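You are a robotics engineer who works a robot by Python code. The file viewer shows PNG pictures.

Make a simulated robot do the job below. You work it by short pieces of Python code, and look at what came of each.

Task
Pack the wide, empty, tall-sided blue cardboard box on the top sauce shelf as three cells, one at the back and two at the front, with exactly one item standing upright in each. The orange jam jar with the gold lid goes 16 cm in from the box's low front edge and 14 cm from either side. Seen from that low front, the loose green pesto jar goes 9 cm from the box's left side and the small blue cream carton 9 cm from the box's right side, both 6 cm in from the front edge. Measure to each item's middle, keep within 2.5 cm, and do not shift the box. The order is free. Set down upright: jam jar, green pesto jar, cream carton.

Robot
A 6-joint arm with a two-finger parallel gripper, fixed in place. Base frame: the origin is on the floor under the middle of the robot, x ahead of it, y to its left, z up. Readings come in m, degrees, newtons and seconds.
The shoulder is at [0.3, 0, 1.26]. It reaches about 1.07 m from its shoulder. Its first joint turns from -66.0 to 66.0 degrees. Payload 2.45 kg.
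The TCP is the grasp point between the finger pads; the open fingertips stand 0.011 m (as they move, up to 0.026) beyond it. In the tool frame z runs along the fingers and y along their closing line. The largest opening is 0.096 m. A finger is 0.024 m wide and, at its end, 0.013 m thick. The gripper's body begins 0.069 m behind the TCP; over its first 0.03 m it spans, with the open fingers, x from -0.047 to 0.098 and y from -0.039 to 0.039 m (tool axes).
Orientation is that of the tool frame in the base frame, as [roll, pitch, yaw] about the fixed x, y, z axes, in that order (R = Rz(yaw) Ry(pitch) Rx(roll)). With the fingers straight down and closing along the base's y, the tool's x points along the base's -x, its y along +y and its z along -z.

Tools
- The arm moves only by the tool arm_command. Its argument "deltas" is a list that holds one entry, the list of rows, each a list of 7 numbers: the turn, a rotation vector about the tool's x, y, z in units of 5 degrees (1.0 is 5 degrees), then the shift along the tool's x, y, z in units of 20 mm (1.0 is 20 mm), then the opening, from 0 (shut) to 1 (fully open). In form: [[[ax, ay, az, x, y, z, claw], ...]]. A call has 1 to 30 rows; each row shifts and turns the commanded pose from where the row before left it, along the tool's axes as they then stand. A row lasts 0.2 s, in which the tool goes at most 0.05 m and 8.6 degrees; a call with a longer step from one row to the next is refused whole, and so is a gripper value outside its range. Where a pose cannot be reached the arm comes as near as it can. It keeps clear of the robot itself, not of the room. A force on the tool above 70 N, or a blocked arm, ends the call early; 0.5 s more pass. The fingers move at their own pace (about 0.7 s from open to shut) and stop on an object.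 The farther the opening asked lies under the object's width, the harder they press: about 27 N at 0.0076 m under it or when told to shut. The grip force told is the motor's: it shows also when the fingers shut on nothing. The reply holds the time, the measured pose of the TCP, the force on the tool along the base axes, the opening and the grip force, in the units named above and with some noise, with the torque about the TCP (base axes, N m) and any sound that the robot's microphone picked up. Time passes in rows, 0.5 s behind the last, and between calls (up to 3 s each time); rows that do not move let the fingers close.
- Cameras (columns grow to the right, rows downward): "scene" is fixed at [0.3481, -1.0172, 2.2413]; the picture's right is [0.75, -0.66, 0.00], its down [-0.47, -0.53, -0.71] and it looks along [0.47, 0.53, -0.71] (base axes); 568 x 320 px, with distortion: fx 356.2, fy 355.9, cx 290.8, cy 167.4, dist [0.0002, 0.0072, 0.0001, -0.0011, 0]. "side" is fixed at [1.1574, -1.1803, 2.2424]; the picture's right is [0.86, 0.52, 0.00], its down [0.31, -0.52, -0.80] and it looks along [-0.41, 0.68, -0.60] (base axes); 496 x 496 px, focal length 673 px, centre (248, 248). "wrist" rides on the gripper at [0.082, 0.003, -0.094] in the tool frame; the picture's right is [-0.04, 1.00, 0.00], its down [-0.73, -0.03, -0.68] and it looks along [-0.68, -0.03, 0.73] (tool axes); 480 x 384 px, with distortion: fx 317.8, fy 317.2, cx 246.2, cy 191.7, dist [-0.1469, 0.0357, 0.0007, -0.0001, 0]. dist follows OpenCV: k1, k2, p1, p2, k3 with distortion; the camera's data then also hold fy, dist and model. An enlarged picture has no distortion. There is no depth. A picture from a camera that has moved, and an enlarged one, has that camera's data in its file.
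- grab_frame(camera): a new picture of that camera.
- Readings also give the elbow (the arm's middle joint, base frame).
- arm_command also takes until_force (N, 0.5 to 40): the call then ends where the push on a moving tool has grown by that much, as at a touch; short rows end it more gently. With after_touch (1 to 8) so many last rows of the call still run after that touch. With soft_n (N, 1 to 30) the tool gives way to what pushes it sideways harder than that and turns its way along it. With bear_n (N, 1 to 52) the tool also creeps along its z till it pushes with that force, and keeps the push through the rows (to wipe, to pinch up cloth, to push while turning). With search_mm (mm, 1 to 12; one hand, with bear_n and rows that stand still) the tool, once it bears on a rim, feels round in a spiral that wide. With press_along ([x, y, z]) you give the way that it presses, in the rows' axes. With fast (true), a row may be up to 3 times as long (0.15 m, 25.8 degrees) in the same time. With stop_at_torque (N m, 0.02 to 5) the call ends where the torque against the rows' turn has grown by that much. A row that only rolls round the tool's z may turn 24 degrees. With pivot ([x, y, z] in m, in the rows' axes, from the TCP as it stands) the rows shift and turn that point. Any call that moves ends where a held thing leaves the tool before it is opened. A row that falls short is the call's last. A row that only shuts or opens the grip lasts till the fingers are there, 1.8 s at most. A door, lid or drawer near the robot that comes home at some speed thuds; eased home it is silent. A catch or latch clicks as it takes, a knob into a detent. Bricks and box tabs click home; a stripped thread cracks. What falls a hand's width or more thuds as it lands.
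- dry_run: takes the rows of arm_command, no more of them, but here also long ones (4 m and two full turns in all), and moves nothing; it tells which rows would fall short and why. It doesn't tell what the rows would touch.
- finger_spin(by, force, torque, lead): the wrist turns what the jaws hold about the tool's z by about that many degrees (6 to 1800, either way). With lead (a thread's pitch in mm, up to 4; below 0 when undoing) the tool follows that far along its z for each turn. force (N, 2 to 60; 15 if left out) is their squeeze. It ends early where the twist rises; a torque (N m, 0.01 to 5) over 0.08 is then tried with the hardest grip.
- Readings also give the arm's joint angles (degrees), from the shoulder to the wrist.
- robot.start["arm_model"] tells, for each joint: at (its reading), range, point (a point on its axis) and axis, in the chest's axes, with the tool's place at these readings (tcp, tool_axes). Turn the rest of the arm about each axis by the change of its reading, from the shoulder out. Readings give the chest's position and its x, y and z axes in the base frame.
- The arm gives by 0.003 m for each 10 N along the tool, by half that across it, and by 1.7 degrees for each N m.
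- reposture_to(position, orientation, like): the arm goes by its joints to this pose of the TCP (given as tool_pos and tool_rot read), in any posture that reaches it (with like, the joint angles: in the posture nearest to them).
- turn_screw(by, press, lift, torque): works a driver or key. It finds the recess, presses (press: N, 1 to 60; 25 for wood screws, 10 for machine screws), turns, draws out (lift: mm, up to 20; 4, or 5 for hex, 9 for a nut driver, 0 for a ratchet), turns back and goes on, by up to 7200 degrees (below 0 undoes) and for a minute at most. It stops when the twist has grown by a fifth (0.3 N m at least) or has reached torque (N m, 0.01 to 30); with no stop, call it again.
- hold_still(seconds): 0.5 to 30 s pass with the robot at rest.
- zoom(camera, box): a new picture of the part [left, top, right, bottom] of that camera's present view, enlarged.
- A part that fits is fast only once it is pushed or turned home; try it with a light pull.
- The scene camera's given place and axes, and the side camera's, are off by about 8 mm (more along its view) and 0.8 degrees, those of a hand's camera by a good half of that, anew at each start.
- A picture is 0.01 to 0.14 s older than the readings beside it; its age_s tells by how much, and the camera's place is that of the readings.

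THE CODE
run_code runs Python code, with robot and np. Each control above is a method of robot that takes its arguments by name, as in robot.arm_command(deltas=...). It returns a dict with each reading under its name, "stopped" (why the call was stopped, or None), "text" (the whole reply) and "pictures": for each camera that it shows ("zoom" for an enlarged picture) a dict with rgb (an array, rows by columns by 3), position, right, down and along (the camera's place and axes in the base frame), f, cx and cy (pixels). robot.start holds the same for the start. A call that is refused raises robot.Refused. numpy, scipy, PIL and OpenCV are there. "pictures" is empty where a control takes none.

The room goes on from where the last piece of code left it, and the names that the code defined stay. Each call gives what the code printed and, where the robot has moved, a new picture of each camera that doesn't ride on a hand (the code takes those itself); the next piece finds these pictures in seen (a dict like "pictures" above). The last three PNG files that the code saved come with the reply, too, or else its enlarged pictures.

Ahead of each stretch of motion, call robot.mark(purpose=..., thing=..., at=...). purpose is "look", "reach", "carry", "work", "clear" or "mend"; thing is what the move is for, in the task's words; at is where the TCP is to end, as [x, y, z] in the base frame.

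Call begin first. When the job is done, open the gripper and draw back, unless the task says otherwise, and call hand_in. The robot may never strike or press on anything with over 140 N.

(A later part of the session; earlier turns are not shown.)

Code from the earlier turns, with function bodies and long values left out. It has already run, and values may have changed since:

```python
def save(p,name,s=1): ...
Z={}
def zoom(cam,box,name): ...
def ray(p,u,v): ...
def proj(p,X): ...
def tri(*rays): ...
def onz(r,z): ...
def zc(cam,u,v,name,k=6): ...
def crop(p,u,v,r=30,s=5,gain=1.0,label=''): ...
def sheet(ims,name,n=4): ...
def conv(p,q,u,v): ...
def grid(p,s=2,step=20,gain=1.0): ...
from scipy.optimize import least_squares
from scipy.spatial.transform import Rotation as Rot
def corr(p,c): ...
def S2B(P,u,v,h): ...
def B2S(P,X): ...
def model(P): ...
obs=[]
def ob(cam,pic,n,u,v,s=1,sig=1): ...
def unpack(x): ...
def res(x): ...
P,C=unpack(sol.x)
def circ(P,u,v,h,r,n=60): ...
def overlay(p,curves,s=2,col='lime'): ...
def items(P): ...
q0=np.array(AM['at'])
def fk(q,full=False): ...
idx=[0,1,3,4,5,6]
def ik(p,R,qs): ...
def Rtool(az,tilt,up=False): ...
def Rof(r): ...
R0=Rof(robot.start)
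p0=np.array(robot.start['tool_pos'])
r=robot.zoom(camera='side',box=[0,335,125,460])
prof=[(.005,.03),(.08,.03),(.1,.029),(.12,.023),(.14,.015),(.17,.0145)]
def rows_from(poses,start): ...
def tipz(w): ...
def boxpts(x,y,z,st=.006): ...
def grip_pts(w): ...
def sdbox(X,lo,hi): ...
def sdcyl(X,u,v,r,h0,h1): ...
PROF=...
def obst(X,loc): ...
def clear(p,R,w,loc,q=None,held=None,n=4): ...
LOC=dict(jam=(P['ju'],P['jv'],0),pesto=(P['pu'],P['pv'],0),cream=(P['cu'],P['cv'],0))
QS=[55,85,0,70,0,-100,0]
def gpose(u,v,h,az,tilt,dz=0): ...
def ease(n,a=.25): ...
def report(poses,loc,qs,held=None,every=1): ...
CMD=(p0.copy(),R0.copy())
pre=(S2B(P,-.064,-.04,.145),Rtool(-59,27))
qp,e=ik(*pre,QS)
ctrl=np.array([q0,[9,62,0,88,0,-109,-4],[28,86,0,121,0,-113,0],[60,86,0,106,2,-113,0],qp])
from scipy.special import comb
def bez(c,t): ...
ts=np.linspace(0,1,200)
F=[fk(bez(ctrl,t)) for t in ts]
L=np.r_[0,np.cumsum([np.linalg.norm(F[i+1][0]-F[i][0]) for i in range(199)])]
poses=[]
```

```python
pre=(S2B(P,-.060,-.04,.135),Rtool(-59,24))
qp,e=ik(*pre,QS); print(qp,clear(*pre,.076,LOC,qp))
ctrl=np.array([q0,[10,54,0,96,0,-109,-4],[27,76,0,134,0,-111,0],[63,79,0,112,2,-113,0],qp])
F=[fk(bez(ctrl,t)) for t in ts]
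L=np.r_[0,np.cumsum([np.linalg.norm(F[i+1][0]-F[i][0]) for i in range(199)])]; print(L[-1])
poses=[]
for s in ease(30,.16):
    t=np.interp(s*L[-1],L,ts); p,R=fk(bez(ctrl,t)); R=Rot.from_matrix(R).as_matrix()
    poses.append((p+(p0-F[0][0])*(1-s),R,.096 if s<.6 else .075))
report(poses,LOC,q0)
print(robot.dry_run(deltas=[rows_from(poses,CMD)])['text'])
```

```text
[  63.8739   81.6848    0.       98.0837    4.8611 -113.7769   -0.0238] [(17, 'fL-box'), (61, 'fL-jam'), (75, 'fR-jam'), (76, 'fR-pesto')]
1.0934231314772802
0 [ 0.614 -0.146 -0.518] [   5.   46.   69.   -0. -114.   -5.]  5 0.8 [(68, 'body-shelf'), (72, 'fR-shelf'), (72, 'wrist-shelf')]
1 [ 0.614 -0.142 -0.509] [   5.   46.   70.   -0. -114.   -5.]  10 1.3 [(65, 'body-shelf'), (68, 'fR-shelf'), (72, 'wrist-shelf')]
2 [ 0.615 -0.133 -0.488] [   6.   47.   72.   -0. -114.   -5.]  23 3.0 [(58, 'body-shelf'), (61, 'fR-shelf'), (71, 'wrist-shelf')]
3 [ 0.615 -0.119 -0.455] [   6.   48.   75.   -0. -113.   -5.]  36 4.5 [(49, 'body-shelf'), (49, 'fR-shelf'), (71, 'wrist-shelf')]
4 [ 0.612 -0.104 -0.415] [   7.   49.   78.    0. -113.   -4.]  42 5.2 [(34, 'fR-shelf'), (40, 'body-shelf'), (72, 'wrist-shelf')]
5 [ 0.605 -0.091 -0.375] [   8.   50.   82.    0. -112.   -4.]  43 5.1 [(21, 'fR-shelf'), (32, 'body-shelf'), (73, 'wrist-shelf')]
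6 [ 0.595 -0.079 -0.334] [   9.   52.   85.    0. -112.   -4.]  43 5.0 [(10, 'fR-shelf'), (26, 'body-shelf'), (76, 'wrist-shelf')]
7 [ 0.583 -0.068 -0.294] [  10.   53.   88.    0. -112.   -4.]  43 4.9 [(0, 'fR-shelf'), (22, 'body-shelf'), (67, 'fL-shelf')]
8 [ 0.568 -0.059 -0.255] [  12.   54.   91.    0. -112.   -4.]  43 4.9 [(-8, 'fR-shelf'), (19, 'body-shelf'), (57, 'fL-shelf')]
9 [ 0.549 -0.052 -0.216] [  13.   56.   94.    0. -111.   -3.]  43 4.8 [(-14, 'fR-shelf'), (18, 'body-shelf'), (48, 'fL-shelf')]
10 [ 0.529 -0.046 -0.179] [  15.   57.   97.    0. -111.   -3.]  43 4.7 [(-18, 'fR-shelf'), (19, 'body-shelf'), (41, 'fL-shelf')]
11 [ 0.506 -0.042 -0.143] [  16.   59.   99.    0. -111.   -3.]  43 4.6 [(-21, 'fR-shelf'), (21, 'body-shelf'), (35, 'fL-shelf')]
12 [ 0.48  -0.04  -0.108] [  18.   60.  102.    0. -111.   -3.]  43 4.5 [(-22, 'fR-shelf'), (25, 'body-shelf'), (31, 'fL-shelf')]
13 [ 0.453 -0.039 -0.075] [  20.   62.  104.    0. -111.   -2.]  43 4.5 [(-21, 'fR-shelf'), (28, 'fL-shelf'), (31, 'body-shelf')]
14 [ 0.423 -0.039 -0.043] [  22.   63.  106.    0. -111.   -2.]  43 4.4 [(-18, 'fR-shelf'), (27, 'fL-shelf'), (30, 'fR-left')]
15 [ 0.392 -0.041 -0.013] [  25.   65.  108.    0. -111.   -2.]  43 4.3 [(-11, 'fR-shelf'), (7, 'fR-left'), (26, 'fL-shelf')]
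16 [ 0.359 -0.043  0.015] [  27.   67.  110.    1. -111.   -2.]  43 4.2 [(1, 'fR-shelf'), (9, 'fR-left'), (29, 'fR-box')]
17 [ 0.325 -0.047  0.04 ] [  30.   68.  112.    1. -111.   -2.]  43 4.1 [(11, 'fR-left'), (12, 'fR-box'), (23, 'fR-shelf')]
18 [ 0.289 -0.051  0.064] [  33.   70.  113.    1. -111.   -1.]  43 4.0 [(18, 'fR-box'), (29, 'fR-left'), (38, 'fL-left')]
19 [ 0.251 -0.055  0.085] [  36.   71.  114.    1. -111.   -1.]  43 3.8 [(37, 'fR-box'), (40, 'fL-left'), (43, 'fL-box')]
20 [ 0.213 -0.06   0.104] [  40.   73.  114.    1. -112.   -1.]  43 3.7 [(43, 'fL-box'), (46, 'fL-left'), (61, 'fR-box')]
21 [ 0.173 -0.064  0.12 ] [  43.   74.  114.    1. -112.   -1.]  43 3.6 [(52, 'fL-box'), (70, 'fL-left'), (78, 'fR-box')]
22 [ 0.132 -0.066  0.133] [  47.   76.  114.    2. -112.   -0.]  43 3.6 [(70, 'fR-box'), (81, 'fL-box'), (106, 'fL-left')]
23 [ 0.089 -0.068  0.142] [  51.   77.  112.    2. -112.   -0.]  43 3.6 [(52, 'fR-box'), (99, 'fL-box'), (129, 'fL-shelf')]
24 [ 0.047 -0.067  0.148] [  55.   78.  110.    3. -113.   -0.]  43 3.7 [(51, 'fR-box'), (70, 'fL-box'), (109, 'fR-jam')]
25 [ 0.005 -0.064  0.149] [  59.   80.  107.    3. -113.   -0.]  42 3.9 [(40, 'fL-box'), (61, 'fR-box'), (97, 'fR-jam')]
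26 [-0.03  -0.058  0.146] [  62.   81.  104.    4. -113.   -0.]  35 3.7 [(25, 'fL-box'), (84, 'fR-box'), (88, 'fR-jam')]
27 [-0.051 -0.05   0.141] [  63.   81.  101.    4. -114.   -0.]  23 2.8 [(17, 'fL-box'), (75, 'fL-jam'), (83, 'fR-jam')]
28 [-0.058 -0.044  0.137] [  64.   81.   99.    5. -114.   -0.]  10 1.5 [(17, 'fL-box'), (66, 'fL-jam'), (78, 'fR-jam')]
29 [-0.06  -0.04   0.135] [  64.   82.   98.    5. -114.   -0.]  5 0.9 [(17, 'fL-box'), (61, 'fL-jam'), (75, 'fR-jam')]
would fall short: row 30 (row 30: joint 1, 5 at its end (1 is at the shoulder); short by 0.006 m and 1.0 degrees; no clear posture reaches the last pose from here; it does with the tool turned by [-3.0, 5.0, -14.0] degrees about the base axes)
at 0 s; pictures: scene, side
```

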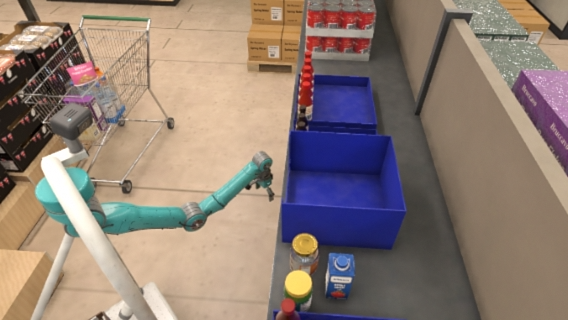

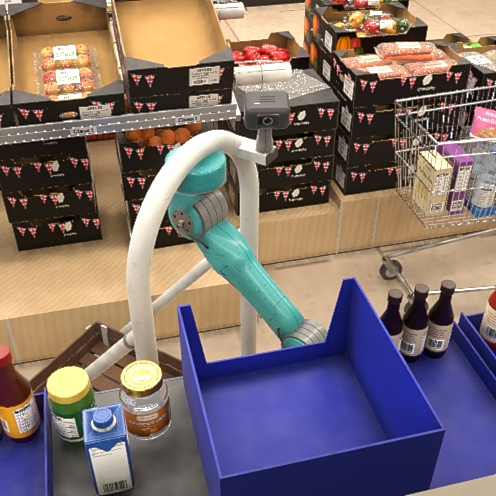

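```python
pre=(S2B(P,-.060,-.04,.135),Rtool(-62,22))
qp,e=ik(*pre,QS); print(qp,clear(*pre,.076,LOC,qp))
s0=B2S(P,p0)
ctrl=np.array([s0,[.56,-.15,-.25],[.42,-.15,.0],[.15,-.13,.12],[-.06,-.13,.14],B2S(P,pre[0])])
F=[S2B(P,*bez(ctrl,t)) for t in ts]
L=np.r_[0,np.cumsum(np.linalg.norm(np.diff(F,axis=0),axis=1))]; print(L[-1])
poses=[];q=q0.copy()
for s in ease(30,.16):
    t=np.interp(s*L[-1],L,ts); p=S2B(P,*bez(ctrl,t))
    q6=q0[5]*(1-s)+qp[5]*s+5*np.sin(np.pi*s); q5=qp[4]*s*s; q7=q0[6]*(1-s)+qp[6]*s
    so=least_squares(lambda x:fk([x[0],x[1],0,x[2],q5,q6,q7])[0]-p,q[[0,1,3]]); x=so.x
    q=np.array([x[0],x[1],0,x[2],q5,q6,q7])
    poses.append((p,Rot.from_matrix(fk(q)[1]).as_matrix(),.096 if s<.6 else .075))
report(poses,LOC,q0)
print(robot.dry_run(deltas=[rows_from(poses,CMD)])['text'])
```

```text
[  62.6376   80.7295    0.       99.4847    0.6344 -112.2214    0.    ] [(18, 'fL-box'), (59, 'fL-jam'), (77, 'fR-jam'), (78, 'fR-pesto')]
1.0406266453795163
0 [ 0.612 -0.148 -0.518] [   5.   46.   70.    0. -115.   -5.]  5 0.5 [(70, 'body-shelf'), (74, 'fR-shelf'), (74, 'wrist-shelf')]
1 [ 0.61  -0.148 -0.508] [   5.   45.   73.    0. -115.   -5.]  9 2.5 [(72, 'body-shelf'), (75, 'fR-shelf'), (81, 'wrist-shelf')]
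2 [ 0.606 -0.149 -0.487] [   5.   43.   80.    0. -114.   -5.]  22 5.2 [(78, 'body-shelf'), (78, 'fR-shelf'), (97, 'wrist-shelf')]
3 [ 0.598 -0.149 -0.454] [   6.   41.   88.    0. -114.   -5.]  34 7.0 [(78, 'fR-shelf'), (85, 'body-shelf'), (117, 'wrist-shelf')]
4 [ 0.586 -0.149 -0.415] [   7.   40.   96.    0. -113.   -4.]  40 7.3 [(78, 'fR-shelf'), (93, 'body-shelf'), (138, 'wrist-shelf')]
5 [ 0.573 -0.149 -0.377] [   7.   39.  102.    0. -112.   -4.]  41 6.8 [(78, 'fR-shelf'), (101, 'body-shelf'), (151, 'fL-shelf')]
6 [ 0.558 -0.149 -0.338] [   8.   39.  108.    0. -112.   -4.]  41 6.4 [(79, 'fR-shelf'), (109, 'body-shelf'), (149, 'fL-shelf')]
7 [ 0.541 -0.149 -0.301] [   9.   39.  113.    0. -111.   -4.]  41 6.0 [(80, 'fR-shelf'), (116, 'body-shelf'), (148, 'fL-shelf')]
8 [ 0.523 -0.148 -0.265] [  11.   40.  117.    0. -111.   -4.]  41 5.7 [(81, 'fR-shelf'), (123, 'body-shelf'), (146, 'fL-shelf')]
9 [ 0.502 -0.148 -0.229] [  12.   41.  121.    0. -110.   -3.]  41 5.5 [(82, 'fR-shelf'), (130, 'body-shelf'), (144, 'fL-shelf')]
10 [ 0.48  -0.147 -0.195] [  14.   42.  124.    0. -110.   -3.]  41 5.3 [(83, 'fR-shelf'), (137, 'body-shelf'), (142, 'fL-shelf')]
11 [ 0.455 -0.146 -0.162] [  16.   44.  127.    0. -109.   -3.]  41 5.1 [(84, 'fR-shelf'), (140, 'fL-shelf'), (143, 'body-shelf')]
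12 [ 0.43  -0.145 -0.13 ] [  18.   45.  130.    0. -109.   -3.]  41 4.9 [(85, 'fR-shelf'), (137, 'fL-shelf'), (149, 'body-shelf')]
13 [ 0.402 -0.144 -0.099] [  20.   47.  132.    0. -109.   -3.]  41 4.7 [(87, 'fR-shelf'), (134, 'fL-shelf'), (138, 'fR-left')]
14 [ 0.373 -0.143 -0.071] [  23.   49.  133.    0. -109.   -2.]  41 4.5 [(88, 'fR-shelf'), (122, 'fR-left'), (130, 'fR-box')]
15 [ 0.342 -0.141 -0.043] [  26.   51.  134.    0. -109.   -2.]  41 4.3 [(90, 'fR-shelf'), (113, 'fR-box'), (113, 'fR-left')]
16 [ 0.31  -0.139 -0.018] [  29.   54.  135.    0. -109.   -2.]  41 4.2 [(91, 'fR-shelf'), (110, 'fR-box'), (112, 'fR-left')]
17 [ 0.277 -0.137  0.006] [  32.   56.  135.    0. -109.   -2.]  41 4.0 [(89, 'fR-shelf'), (105, 'fR-box'), (109, 'fL-shelf')]
18 [ 0.242 -0.135  0.028] [  36.   59.  134.    0. -109.   -2.]  41 3.9 [(92, 'fR-shelf'), (106, 'fR-box'), (107, 'fL-shelf')]
19 [ 0.207 -0.132  0.049] [  39.   61.  134.    0. -109.   -1.]  41 3.8 [(97, 'fR-shelf'), (106, 'fL-shelf'), (107, 'fR-box')]
20 [ 0.171 -0.129  0.067] [  43.   63.  132.    0. -109.   -1.]  41 3.7 [(105, 'fR-shelf'), (108, 'fL-shelf'), (109, 'fR-box')]
21 [ 0.133 -0.125  0.084] [  46.   66.  130.    0. -110.   -1.]  41 3.7 [(109, 'fL-box'), (111, 'fR-box'), (112, 'fL-shelf')]
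22 [ 0.096 -0.119  0.099] [  50.   68.  128.    0. -110.   -1.]  41 3.8 [(104, 'fR-box'), (107, 'fL-box'), (116, 'fL-shelf')]
23 [ 0.057 -0.113  0.112] [  54.   70.  124.    0. -110.   -1.]  41 3.9 [(98, 'fR-box'), (105, 'fL-box'), (120, 'fL-shelf')]
24 [ 0.019 -0.104  0.123] [  57.   73.  120.    1. -111.   -1.]  41 4.1 [(80, 'fL-box'), (93, 'fR-box'), (122, 'fL-shelf')]
25 [-0.018 -0.09   0.131] [  60.   75.  115.    1. -111.   -0.]  40 4.6 [(57, 'fL-box'), (99, 'fR-box'), (117, 'fR-jam')]
26 [-0.046 -0.072  0.135] [  62.   78.  108.    1. -112.   -0.]  34 4.6 [(37, 'fL-box'), (92, 'fL-jam'), (103, 'fR-jam')]
27 [-0.058 -0.054  0.136] [  63.   79.  103.    1. -112.   -0.]  22 3.7 [(24, 'fL-box'), (71, 'fL-jam'), (89, 'fR-jam')]
28 [-0.06  -0.045  0.135] [  63.   80.  101.    1. -112.   -0.]  9 1.7 [(20, 'fL-box'), (63, 'fL-jam'), (81, 'fR-jam')]
29 [-0.06  -0.04   0.135] [  63.   81.   99.    1. -112.    0.]  5 0.9 [(19, 'fL-box'), (59, 'fL-jam'), (77, 'fR-jam')]
every row is in reach
at 0 s; pictures: scene, side
```

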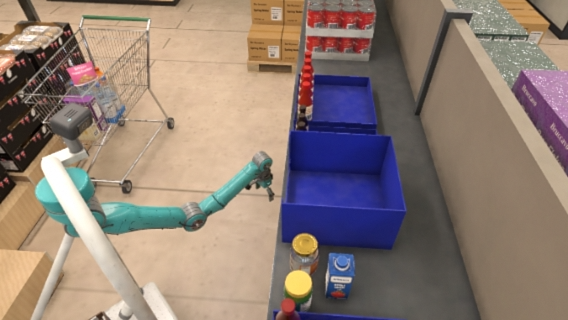

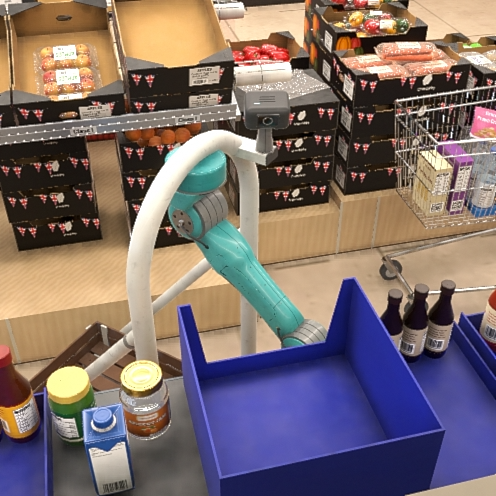

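```python
def go(poses,**kw):
    global CMD,LAST
    r=robot.arm_command(deltas=[rows_from(poses,CMD)],**kw); LAST=r
    CMD=(poses[-1][0].copy(),poses[-1][1].copy())
    print(r['text']); print('stopped',r['stopped'],'err mm',((np.array(r['tool_pos'])-CMD[0])*1000).round(1),'deg',np.degrees(Rot.from_matrix(Rof(r)@CMD[1].T).as_rotvec()).round(2),'shelf',B2S(P,np.array(r['tool_pos'])))
    return r
robot.mark(purpose='reach',thing='orange jam jar with the gold lid',at=[float(a) for a in gpose(P['ju'],P['jv'],.102,-54,30,.009)[0]])
r1=go(poses)
Z['w1']=robot.grab_frame(camera='wrist')['pictures']['wrist']
def boxcurves(P):
    M=model(P); return [np.array([M[k] for k in ks]) for ks in (['FR','FL','BL','BR','FR','FRb','BRb','BR'],['FRb','FLb','FL'],['cFR','cFL','cBL','cBR','cFR','cFRb','cFLb','cFL'],['tray'],['cutR'],['cutL'])]
overlay(Z['w1'],items(P)+boxcurves(P),2.5).save('a.png')
for cam,nm in (('scene','b'),('side','c')):
    uv=proj(corr(robot.start['pictures'][cam],C[cam]),np.array(r1['tool_pos'])-.02*Rof(r1)[:,2])[0]
    p=zc(cam,*uv,cam+'h1',3.5); grid(p,2.5 if cam=='scene' else 2).save(nm+'.png')
```

```text
clock: 7.2
tool_pos: [0.6166, -0.6119, 1.542]
tool_rot: [179.6, 68.2, 117.5]
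force: [0.6, 0.6, 0.7]
moment: [-0.01, 0.02, -0.01]
grip_width: 0.0748
gripper_force: 0.1
joint angles: [63.1, 81.0, 0.0, 99.9, 1.1, -112.7, 0.3]
elbow: [0.5028, -0.402, 1.2334]
joints allow a turn about the tool's z of: [170.0, -170.0]
chest position: [0.301, -0.0014, 1.2596]
chest axes: [[1.0, 0.0, -0.0017], [0.0, 1.0, 0.0009], [0.0017, -0.0009, 1.0]]
stopped None err mm [-4.3  0.7  1.6] deg [-0.11 -0.23 -0.13] shelf [-0.0625 -0.0436  0.1366]
at 7 s; pictures: scene, side, a.png, b.png, c.png
```

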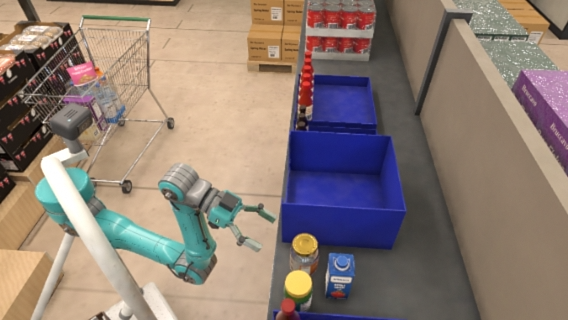

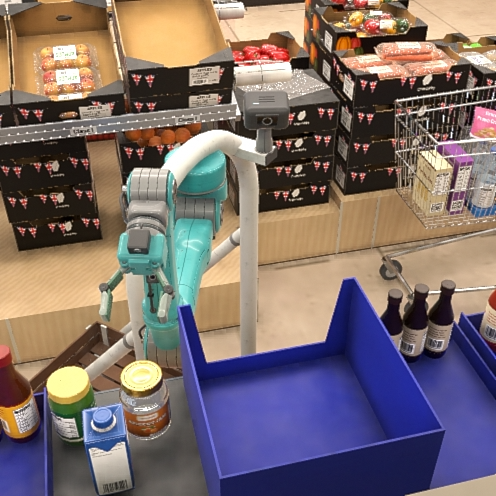

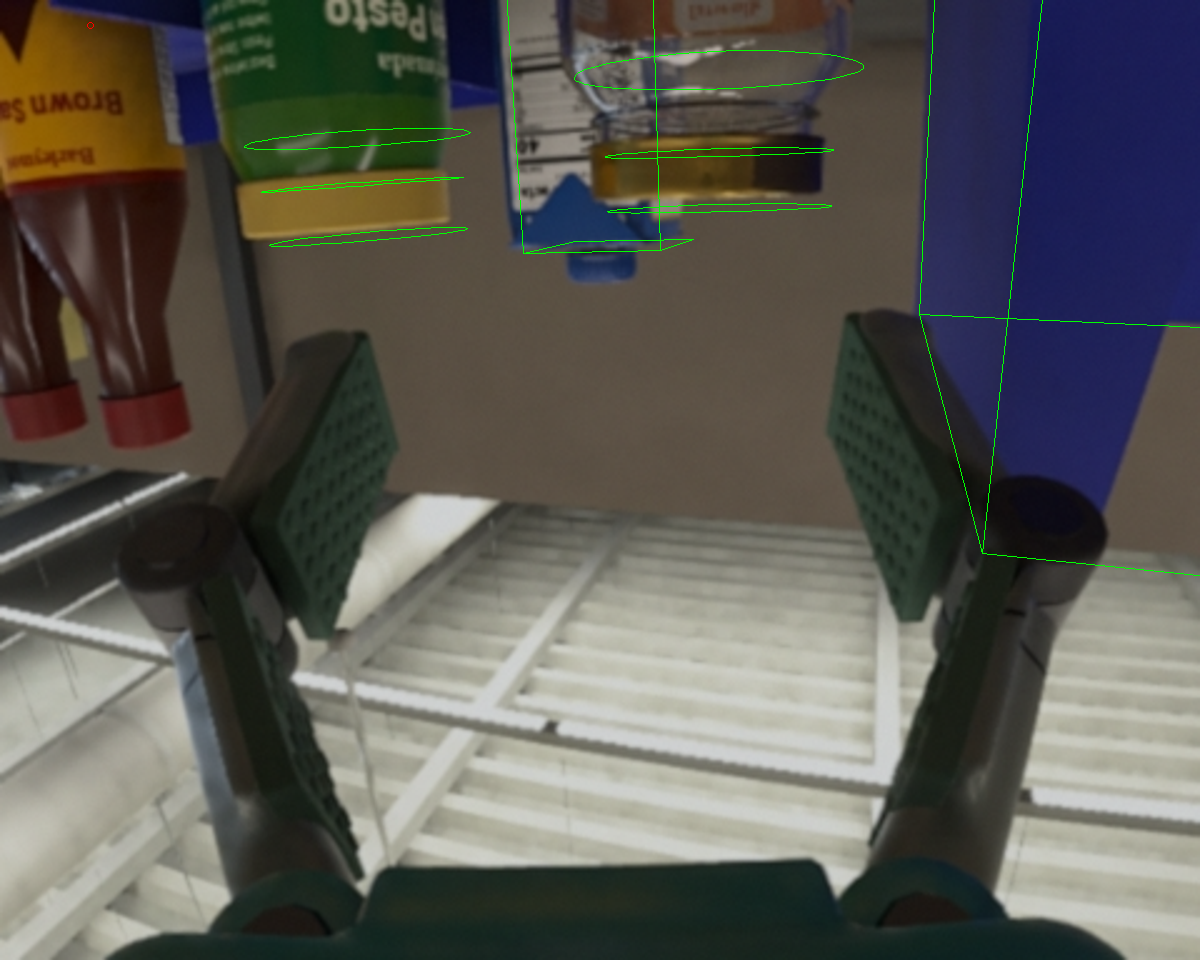

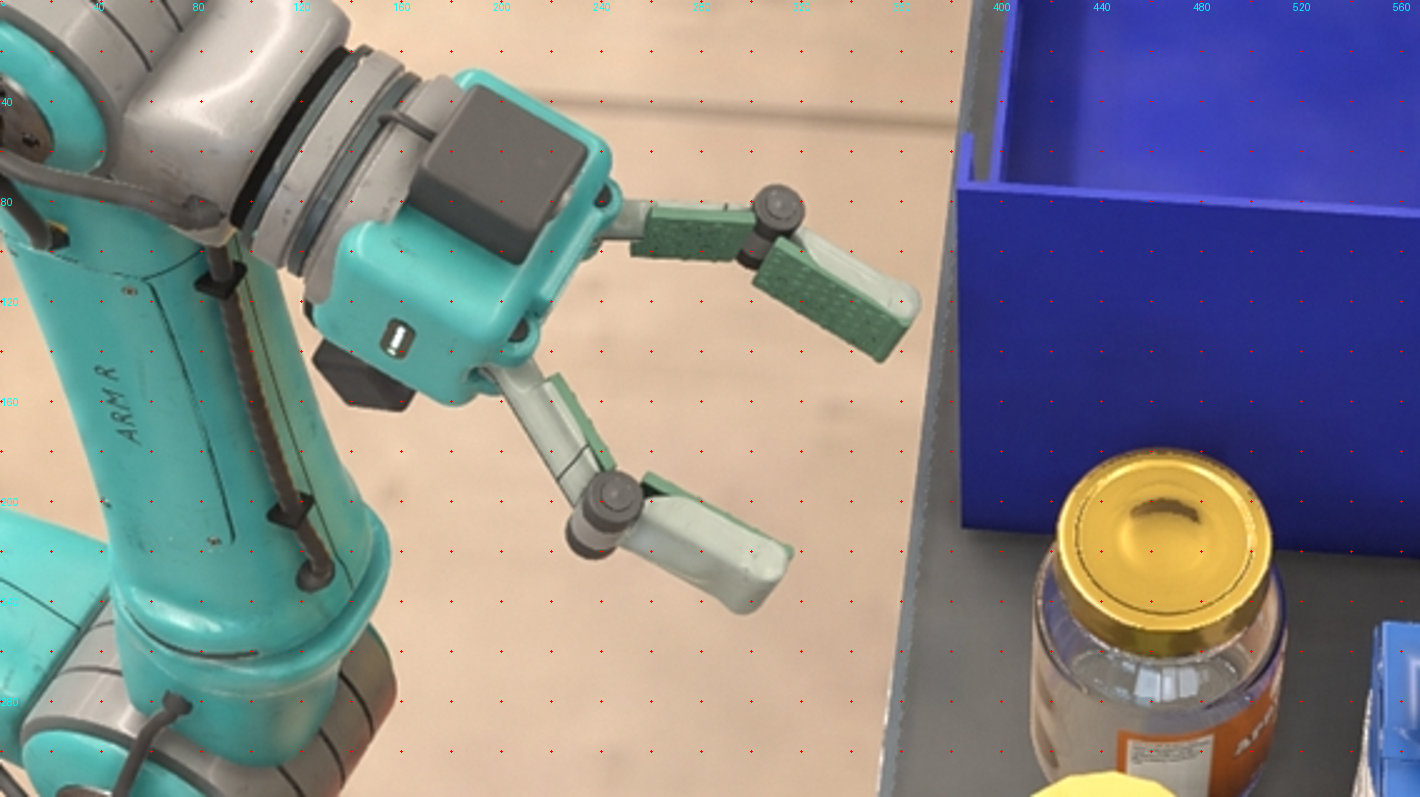

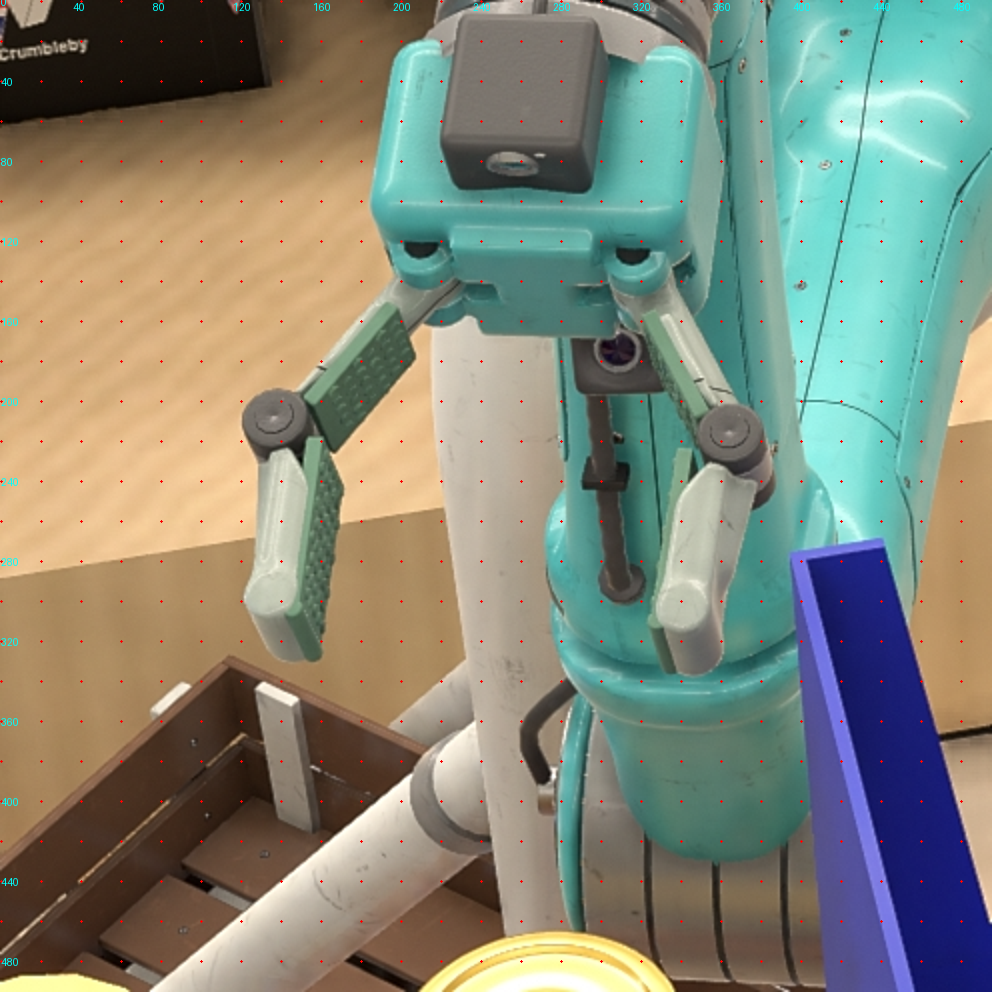

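```python
HP={'h1':(np.array(r1['tool_pos']),Rof(r1),r1['grip_width'])}
par1=dict(P); par1.update(kx=.015,ky=.009,kz=-.05,tp=0.,pl=.042,pw=.0115,gw=0.); names=list(par1)
def gmodel(P,h):
    p,R,w=HP[h]; t=tipz(w)+P['tp']; m={}
    for s,n in ((1,'L'),(-1,'R')):
        for sx,k in ((-1,'t'),(1,'b')):
            m['k'+n+k]=(sx*P['kx'],s*(w/2+P['ky']),t+P['kz']); m['t'+n+k]=(sx*P['pw'],s*(w/2+P['gw']),t); m['b'+n+k]=(sx*P['pw'],s*(w/2+P['gw']),t-P['pl'])
    return {h+k:p+R@np.array(v) for k,v in m.items()}
for n,u,v,sg in [('kLt',780,206,.7),('kRt',618,494,.7),('tLt',906,327,1),('tLb',880,362,1),('bLt',777,245,1),('bLb',752,284,1),('tRt',795,548,1),('bRt',648,472,1)]: ob('scene','sceneh1','h1'+n,u,v,2.5,sg)
for n,u,v,sg in [('kRt',274,415,1),('kLt',731,430,1),('tRt',303,617,1.5),('tRb',322,659,1.5),('bRt',322,437,1.5),('bRb',344,486,1.5),('tLt',649,625,1.5),('tLb',664,671,1.5),('bLt',678,450,1.5)]: ob('side','sideh1','h1'+n,u,v,2,sg)
for n,u,v,sg in [('h1tRb',369,335,1.5),('h1tRt',399,447,1.5),('h1bRt',331,638,1.5),('h1tLb',846,317,1.5),('h1tLt',828,432,1.5),('h1bLt',897,620,1.5),('h1kRb',180,540,2),('h1kLb',1048,513,2),('jam',707,196,1),('pesto',349,229,1),('cap',602,279,1),('cFR',511,246,1.5)]: ob('wrist','w1',n,u,v,2.5,sg)
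WR={'w1':Rof(r1)}
def cc(pic,cam,C):
    c=C[cam]
    if cam=='wrist': c=np.r_[WR[pic]@c[:3],WR[pic]@c[3:]]
    return corr(Z[pic],c)
def unpack(x):
    n=len(names); return dict(zip(names,x)),{'scene':x[n:n+6],'side':x[n+6:n+12],'wrist':x[n+12:n+18]}
def res(x):
    P,C=unpack(x); M=model(P); r=[]
    for h in HP: M.update(gmodel(P,h))
    for cam,pic,n,u,v,sg in obs: r+=list((proj(cc(pic,cam,C),M[n])[0]-[u,v])/sg)
    for k,c in C.items():
        f=.6 if k=='wrist' else 1; r+=list(c[:3]/.007/f)+list(c[3:]/np.radians(.55)/f)
    return np.array(r)
Pold=dict(P)
sol=least_squares(res,np.r_[list(par1.values()),C['scene'],C['side'],np.zeros(6)],x_scale=.01); P,C=unpack(sol.x)
cov=np.linalg.inv(sol.jac.T@sol.jac)
print({k:(round(float(v),4),round(float(s),4)) for (k,v),s in zip(P.items(),np.sqrt(np.diag(cov)))}); print(C, np.degrees(P['th']))
for o,r in zip(obs,sol.fun[:2*len(obs)].reshape(-1,2)):
    if abs(r).max()>.9: print(o[0],o[2],r.round(1),end='; ')
print(); print(model(P)['jam'],model(Pold)['jam'])
overlay(cc('w1','wrist',C),items(P)+boxcurves(P),2.5).save('a.png')
```

```text
{'ox': (0.688, 0.0015), 'oy': (-0.5977, 0.0027), 'z0': (1.4017, 0.0015), 'th': (0.7813, 0.0026), 'W': (0.2796, 0.0015), 'D': (0.2996, 0.0016), 'H': (0.1695, 0.001), 't': (0.0031, 0.0001), 'hf': (0.0397, 0.0006), 'uc': (0.04, 0.0004), 'ju': (-0.0663, 0.0006), 'jv': (0.063, 0.0007), 'jh': (0.105, 0.001), 'pu': (-0.1692, 0.001), 'pv': (0.0528, 0.0007), 'ph': (0.1089, 0.001), 'cu': (-0.1238, 0.0007), 'cv': (0.1474, 0.0009), 'ch': (0.1206, 0.001), 'cth': (0.0004, 0.0088), 'cw': (0.0521, 0.0007), 'cd': (0.054, 0.0008), 'caph': (0.1353, 0.0011), 'capu': (-0.1238, 0.0008), 'capv': (0.1475, 0.001), 'tu': (-0.2089, 0.0012), 'tv': (-0.0, 0.0007), 'tz': (0.0493, 0.0012), 'kx': (0.0135, 0.0004), 'ky': (0.013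, 0.0003), 'kz': (-0.0469, 0.0004), 'tp': (-0.0038, 0.0032), 'pl': (0.0426, 0.0004), 'pw': (0.0114, 0.0003), 'gw': (0.0012, 0.0003)}
{'scene': array([-0.0056, -0.0017,  0.0039, -0.0093, -0.0044,  0.0028]), 'side': array([-0.0021, -0.0003, -0.0044,  0.0021,  0.0003, -0.0064]), 'wrist': array([-0.0036,  0.0002,  0.0005, -0.0035,  0.0111, -0.    ])} 44.763925043867154
scene cFR [ 0.9 -0.3]; scene h1bLt [-1.3  1.4]; scene h1tRt [-0.8  1.2]; scene h1bRt [ 0.9 -1. ]; side h1tRt [-1.8 -0.8]; side h1tRb [-1.3  0.1]; side h1bRt [1.7 0.7]; side h1bRb [1. 0.]; side h1tLt [1.4 0.4]; side h1tLb [ 1.1 -0.1]; wrist h1bRt [2.  0.2]; wrist h1tLb [1.  0.4]; wrist h1bLt [-1.2  0.8]; 
[ 0.6853 -0.6891  1.5067] [ 0.6888 -0.6896  1.5094]
at 7 s; pictures: a.png
```

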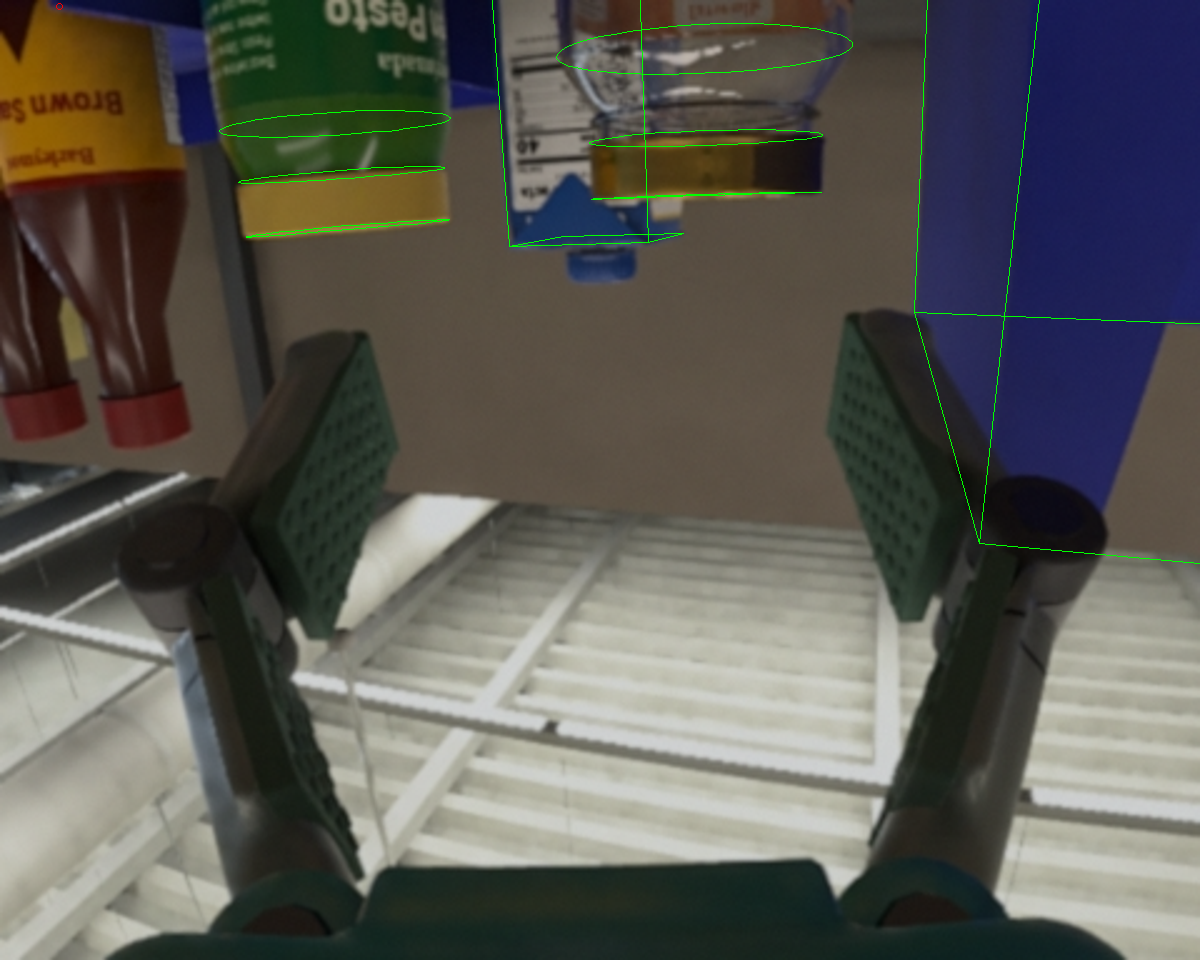

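```python
def grip_pts(w):
    t=tipz(w)+P['tp']; o={}
    for s,n in ((1,'L'),(-1,'R')):
        pad=boxpts((-.012,.012),(s*w/2,s*(w/2+.014)),(t-.043,t),.004)
        k=np.array([s*(w/2+.013),t-.047]); b=np.array([s*.025,-.076])
        l=[[x,*(k+(b-k)*f),.008] for x in (-.01,0,.01) for f in np.linspace(0,1,6)]
        o['f'+n]=np.r_[pad,l]
    o['body']=boxpts((-.047,.03),(-.039,.039),(-.15,-.069),.01)
    o['cam']=np.array([[.085,.003,-.098,.022]]+[[.085-.055*f,.003,-.098-.04*f,.01] for f in np.linspace(0,1,5)])
    o['wrist']=np.array([[0,0,z,.038] for z in (-.16,-.18,-.2)]+[[0,0,-.2216,.058]])
    return o
LOC=dict(jam=(P['ju'],P['jv'],0),pesto=(P['pu'],P['pv'],0),cream=(P['cu'],P['cv'],0))
def sync():
    global CMD
    CMD=(np.array(LAST['tool_pos']),Rof(LAST))
sync(); print(ik(*CMD,QS)[0])
from scipy.spatial.transform import Slerp
def state(p,R,dz=0):
    z=R[:,2]; return np.r_[B2S(P,p+z*dz),np.degrees(np.arctan2(z[1],z[0])),np.degrees(-np.arcsin(z[2]))]
def path(ctrl,n,g,dz=0,a=.3):
    ctrl=np.array([state(*CMD,dz)]+list(ctrl),float); F=np.array([bez(ctrl,t) for t in ts])
    L=np.r_[0,np.cumsum(np.linalg.norm(np.diff(F,axis=0)*[1,1,1,.002,.002],axis=1))]
    return [(*gpose(*bez(ctrl,np.interp(s*L[-1],L,ts)),dz),g(s) if callable(g) else g) for s in ease(n,a)]
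DZ=.006
for az in (-53,-54,-55):
    poses=path([[-.066,.02,.118,az-3,27],[P['ju'],P['jv'],.1015,az,29]],9,.071,DZ)
    print(az,robot.dry_run(deltas=[rows_from(poses,CMD)])['text'])
    report(poses,LOC,QS)
print(clear(*poses[-1][:2],.058,LOC))
```

```text
[  63.0213   80.8016    0.       99.8415    0.9523 -112.4496    0.169 ]
-53 every row is in reach
0 [-0.061 -0.038  0.139] [  63.   81.   99.    1. -112.    0.]  2 0.4 [(20, 'fL-box'), (61, 'fL-jam'), (78, 'fR-jam')]
1 [-0.062 -0.029  0.136] [  63.   81.   98.    2. -112.   -0.]  9 1.3 [(18, 'fL-box'), (53, 'fL-jam'), (68, 'fR-jam')]
2 [-0.063 -0.014  0.131] [  63.   81.   95.    4. -111.   -0.]  16 2.0 [(15, 'fL-box'), (40, 'fL-jam'), (54, 'fR-jam')]
3 [-0.063  0.001  0.125] [  64.   81.   92.    6. -109.   -1.]  16 2.0 [(8, 'fL-box'), (27, 'fL-jam'), (39, 'fR-jam')]
4 [-0.064  0.016  0.12 ] [  64.   82.   90.    7. -108.   -1.]  16 1.8 [(4, 'fL-box'), (15, 'fL-jam'), (25, 'fR-jam')]
5 [-0.065  0.032  0.114] [  64.   82.   87.    8. -106.   -2.]  16 1.7 [(4, 'fL-box'), (7, 'fL-jam'), (14, 'fR-jam')]
6 [-0.065  0.046  0.109] [  64.   82.   84.    9. -105.   -2.]  16 1.5 [(4, 'fL-jam'), (5, 'fL-box'), (8, 'fR-jam')]
7 [-0.066  0.055  0.105] [  64.   83.   82.    9. -104.   -3.]  10 0.8 [(5, 'fL-box'), (6, 'fL-jam'), (6, 'fR-jam')]
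8 [-0.066  0.058  0.104] [  64.   83.   82.    9. -104.   -3.]  3 0.2 [(5, 'fL-box'), (5, 'fL-jam'), (5, 'fR-jam')]
-54 every row is in reach
0 [-0.061 -0.038  0.139] [  63.   81.   99.    1. -112.    0.]  2 0.4 [(20, 'fL-box'), (61, 'fL-jam'), (78, 'fR-jam')]
1 [-0.062 -0.029  0.136] [  63.   81.   98.    2. -112.   -0.]  9 1.2 [(18, 'fL-box'), (53, 'fL-jam'), (69, 'fR-jam')]
2 [-0.063 -0.014  0.131] [  63.   81.   95.    3. -111.   -0.]  16 1.8 [(15, 'fL-box'), (39, 'fL-jam'), (54, 'fR-jam')]
3 [-0.063  0.001  0.125] [  63.   81.   93.    5. -109.   -1.]  16 1.8 [(7, 'fL-box'), (26, 'fL-jam'), (39, 'fR-jam')]
4 [-0.064  0.016  0.12 ] [  63.   82.   90.    6. -108.   -1.]  16 1.7 [(3, 'fL-box'), (15, 'fL-jam'), (25, 'fR-jam')]
5 [-0.065  0.032  0.114] [  63.   82.   87.    7. -107.   -1.]  16 1.6 [(3, 'fL-box'), (6, 'fL-jam'), (14, 'fR-jam')]
6 [-0.065  0.046  0.109] [  63.   82.   84.    8. -105.   -2.]  16 1.4 [(4, 'fL-box'), (4, 'fL-jam'), (8, 'fR-jam')]
7 [-0.065  0.055  0.105] [  63.   83.   82.    8. -104.   -2.]  10 0.8 [(5, 'fL-box'), (6, 'fL-jam'), (6, 'fR-jam')]
8 [-0.065  0.058  0.104] [  63.   83.   82.    8. -104.   -3.]  3 0.2 [(5, 'fL-box'), (5, 'fL-jam'), (5, 'fR-jam')]
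-55 every row is in reach
0 [-0.061 -0.038  0.139] [  63.   81.   99.    1. -112.    0.]  2 0.4 [(20, 'fL-box'), (61, 'fL-jam'), (78, 'fR-jam')]
1 [-0.062 -0.029  0.136] [  63.   81.   98.    2. -112.   -0.]  9 1.1 [(18, 'fL-box'), (53, 'fL-jam'), (69, 'fR-jam')]
2 [-0.062 -0.014  0.131] [  63.   81.   95.    3. -111.   -0.]  16 1.7 [(15, 'fL-box'), (39, 'fL-jam'), (54, 'fR-jam')]
3 [-0.063  0.001  0.125] [  63.   81.   93.    4. -109.   -0.]  16 1.7 [(7, 'fL-box'), (26, 'fL-jam'), (39, 'fR-jam')]
4 [-0.064  0.016  0.12 ] [  63.   82.   90.    5. -108.   -1.]  16 1.6 [(3, 'fL-box'), (14, 'fL-jam'), (25, 'fR-jam')]
5 [-0.065  0.032  0.114] [  63.   82.   87.    6. -107.   -1.]  16 1.5 [(3, 'fL-box'), (6, 'fL-jam'), (14, 'fR-jam')]
6 [-0.065  0.047  0.109] [  63.   82.   84.    6. -105.   -2.]  16 1.4 [(4, 'fL-box'), (4, 'fL-jam'), (8, 'fR-jam')]
7 [-0.065  0.055  0.105] [  63.   83.   82.    7. -104.   -2.]  10 0.8 [(4, 'fL-box'), (6, 'fL-jam'), (6, 'fR-jam')]
8 [-0.065  0.058  0.104] [  63.   83.   82.    7. -104.   -2.]  3 0.2 [(4, 'fL-box'), (5, 'fL-jam'), (5, 'fR-jam')]
[(0, 'fL-jam'), (0, 'fR-jam'), (11, 'fL-box'), (16, 'body-box')]
at 7 s; pictures: scene, side
```

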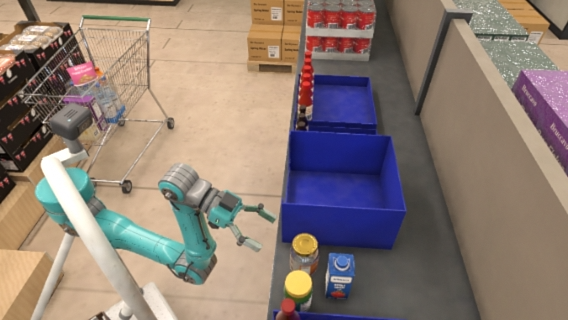

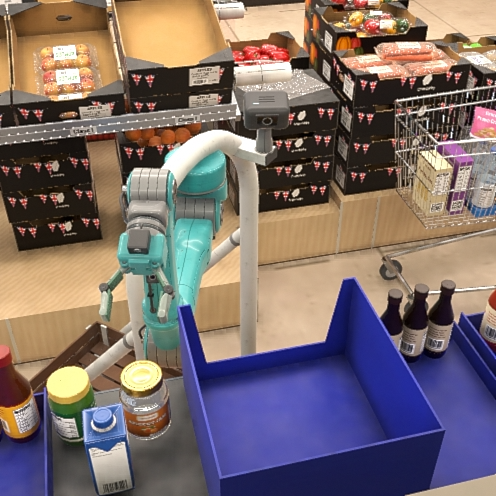

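```python
poses=path([[-.070,.012,.121,-58.5,27],[P['ju'],P['jv'],.1015,-53,29]],10,.071,DZ)
d=robot.dry_run(deltas=[rows_from(poses,CMD)])['text']; print(d); report(poses,LOC,QS)
def look(tag,k=3.5,curves=None):
    p=np.array(LAST['tool_pos']);R=Rof(LAST); HP_[tag]=(p,R,LAST['grip_width'])
    Z['w'+tag]=robot.grab_frame(camera='wrist')['pictures']['wrist']; WR['w'+tag]=R
    cv=(items(P)+boxcurves(P)) if curves is None else curves
    overlay(cc('w'+tag,'wrist',C),cv,2).save('a.png')
    for cam,nm in (('scene','b'),('side','c')):
        uv=proj(corr(robot.start['pictures'][cam],C[cam]),p-[0,0,.02])[0]
        zc(cam,*uv,cam+tag,k); overlay(cc(cam+tag,cam,C),cv,2).save(nm+'.png')
HP_={}
if d.startswith('every'):
    go(poses); look('2',curves=items(P)[:2])
```

```text
every row is in reach
0 [-0.061 -0.038  0.14 ] [  63.   81.   99.    1. -112.    0.]  2 0.3 [(20, 'fL-box'), (61, 'fL-jam'), (78, 'fR-jam')]
1 [-0.062 -0.031  0.137] [  63.   81.   98.    2. -112.   -0.]  7 0.9 [(19, 'fL-box'), (55, 'fL-jam'), (71, 'fR-jam')]
2 [-0.064 -0.019  0.133] [  63.   81.   96.    3. -111.   -0.]  13 1.6 [(17, 'fL-box'), (43, 'fL-jam'), (59, 'fR-jam')]
3 [-0.065 -0.005  0.128] [  63.   81.   93.    4. -110.   -0.]  15 1.7 [(12, 'fL-box'), (30, 'fL-jam'), (46, 'fR-jam')]
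4 [-0.066  0.009  0.123] [  63.   82.   91.    5. -109.   -1.]  15 1.7 [(6, 'fL-box'), (19, 'fL-jam'), (33, 'fR-jam')]
5 [-0.066  0.023  0.118] [  64.   82.   88.    6. -108.   -1.]  15 1.6 [(5, 'fL-box'), (9, 'fL-jam'), (22, 'fR-jam')]
6 [-0.066  0.036  0.112] [  64.   82.   86.    8. -106.   -2.]  15 1.6 [(3, 'fL-jam'), (5, 'fL-box'), (12, 'fR-jam')]
7 [-0.066  0.049  0.108] [  64.   83.   83.    9. -105.   -2.]  13 1.4 [(4, 'fL-jam'), (5, 'fL-box'), (8, 'fR-jam')]
8 [-0.066  0.056  0.105] [  64.   83.   82.    9. -104.   -3.]  7 0.8 [(5, 'fL-box'), (6, 'fL-jam'), (6, 'fR-jam')]
9 [-0.066  0.058  0.104] [  64.   83.   82.    9. -104.   -3.]  2 0.2 [(5, 'fL-box'), (5, 'fL-jam'), (5, 'fR-jam')]
clock: 9.5
tool_pos: [0.6829, -0.6851, 1.5056]
tool_rot: [180.0, 61.0, 127.1]
force: [0.3, 0.0, 0.3]
moment: [0.0, 0.04, 0.01]
grip_width: 0.0708
gripper_force: 0.1
joint angles: [63.5, 82.8, 0.0, 81.9, 9.5, -103.8, -2.8]
elbow: [0.4967, -0.3998, 1.2446]
joints allow a turn about the tool's z of: [170.0, -170.0]
chest position: [0.3011, -0.0015, 1.2596]
chest axes: [[1.0, 0.0, -0.0017], [0.0, 1.0, 0.0011], [0.0017, -0.0011, 1.0]]
stopped None err mm [ 0.8 -0.2 -0.5] deg [0.  0.  0.1] shelf [-0.0652  0.0585  0.1039]
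at 10 s; pictures: scene, side, a.png, b.png, c.png
```

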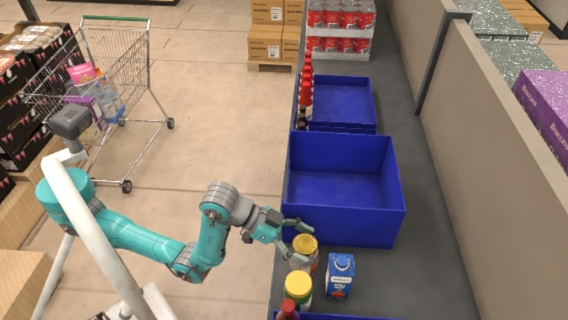

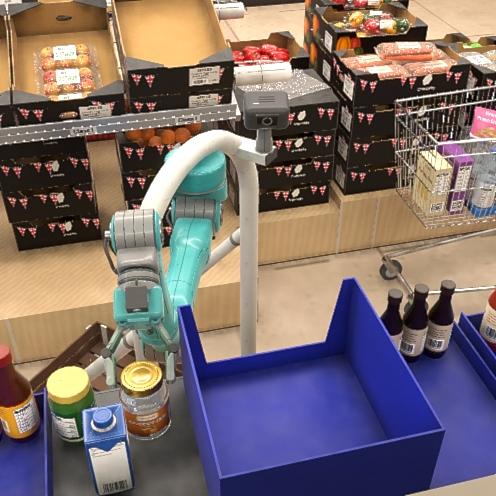

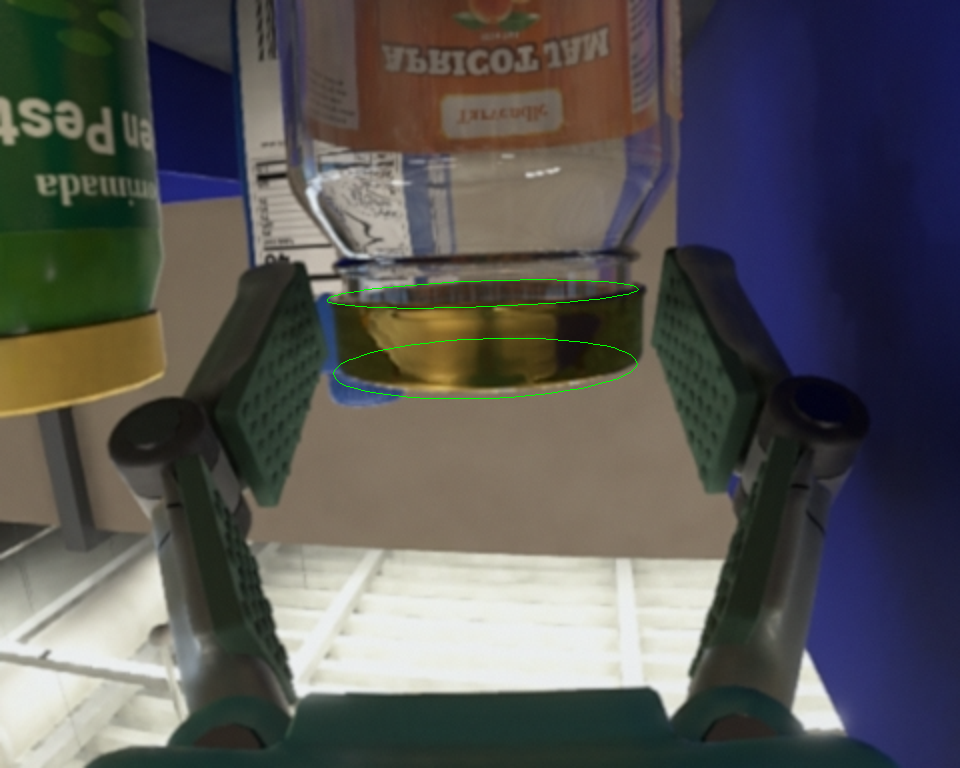

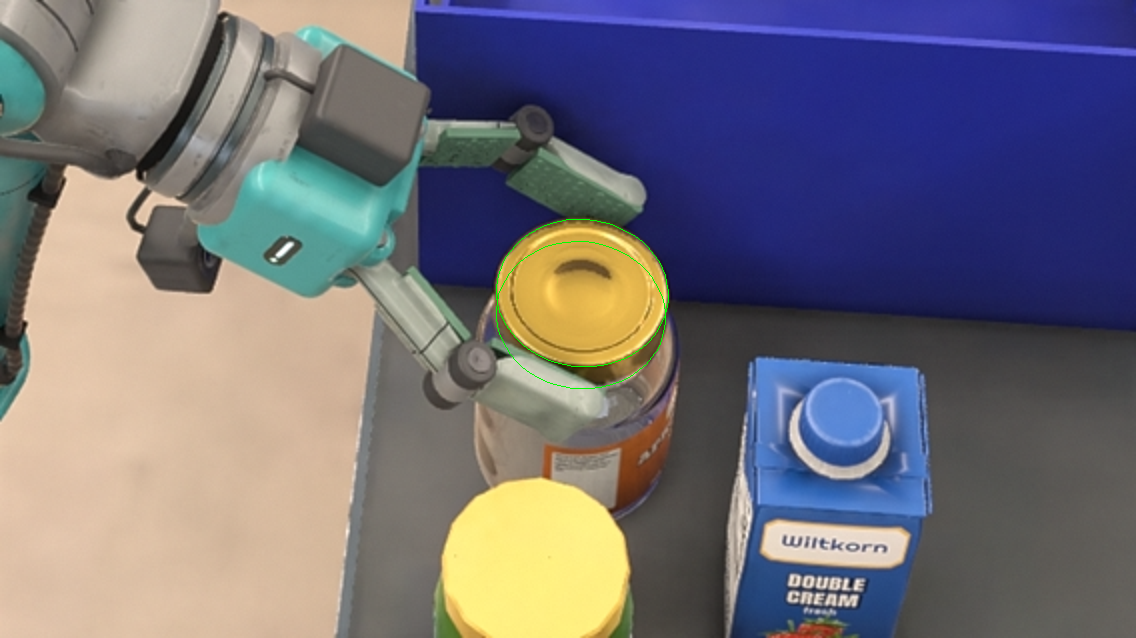

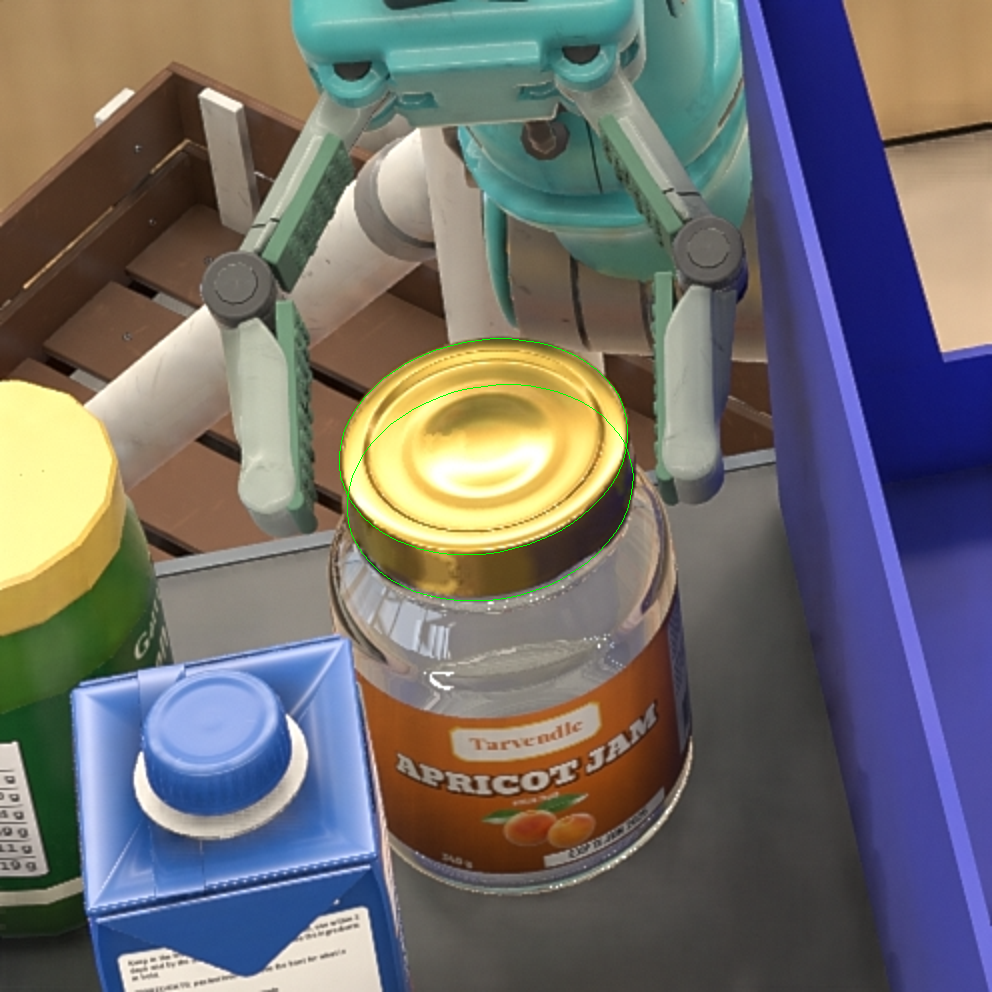

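```python
go([(*CMD,0.0)]); look('3',curves=items(P)[:2])
```

```text
clock: 11.2
tool_pos: [0.682, -0.6846, 1.5059]
tool_rot: [-179.6, 61.1, 127.4]
force: [0.6, 0.3, 2.6]
mean force: [0.48, 0.08, 0.89]
moment: [-0.05, 0.02, 0.0]
grip_width: 0.0606
gripper_force: 27.0
joint angles: [63.5, 82.8, 0.0, 81.9, 9.5, -103.9, -3.0]
elbow: [0.4967, -0.3998, 1.2446]
joints allow a turn about the tool's z of: [170.0, -170.0]
chest position: [0.3011, -0.0014, 1.2596]
chest axes: [[1.0, 0.0, -0.0017], [0.0, 1.0, 0.001], [0.0017, -0.001, 1.0]]
stopped None err mm [-0.1  0.3 -0.2] deg [-0.2   0.09  0.05] shelf [-0.0655  0.0575  0.1042]
at 11 s; pictures: scene, side, a.png, b.png, c.png
```

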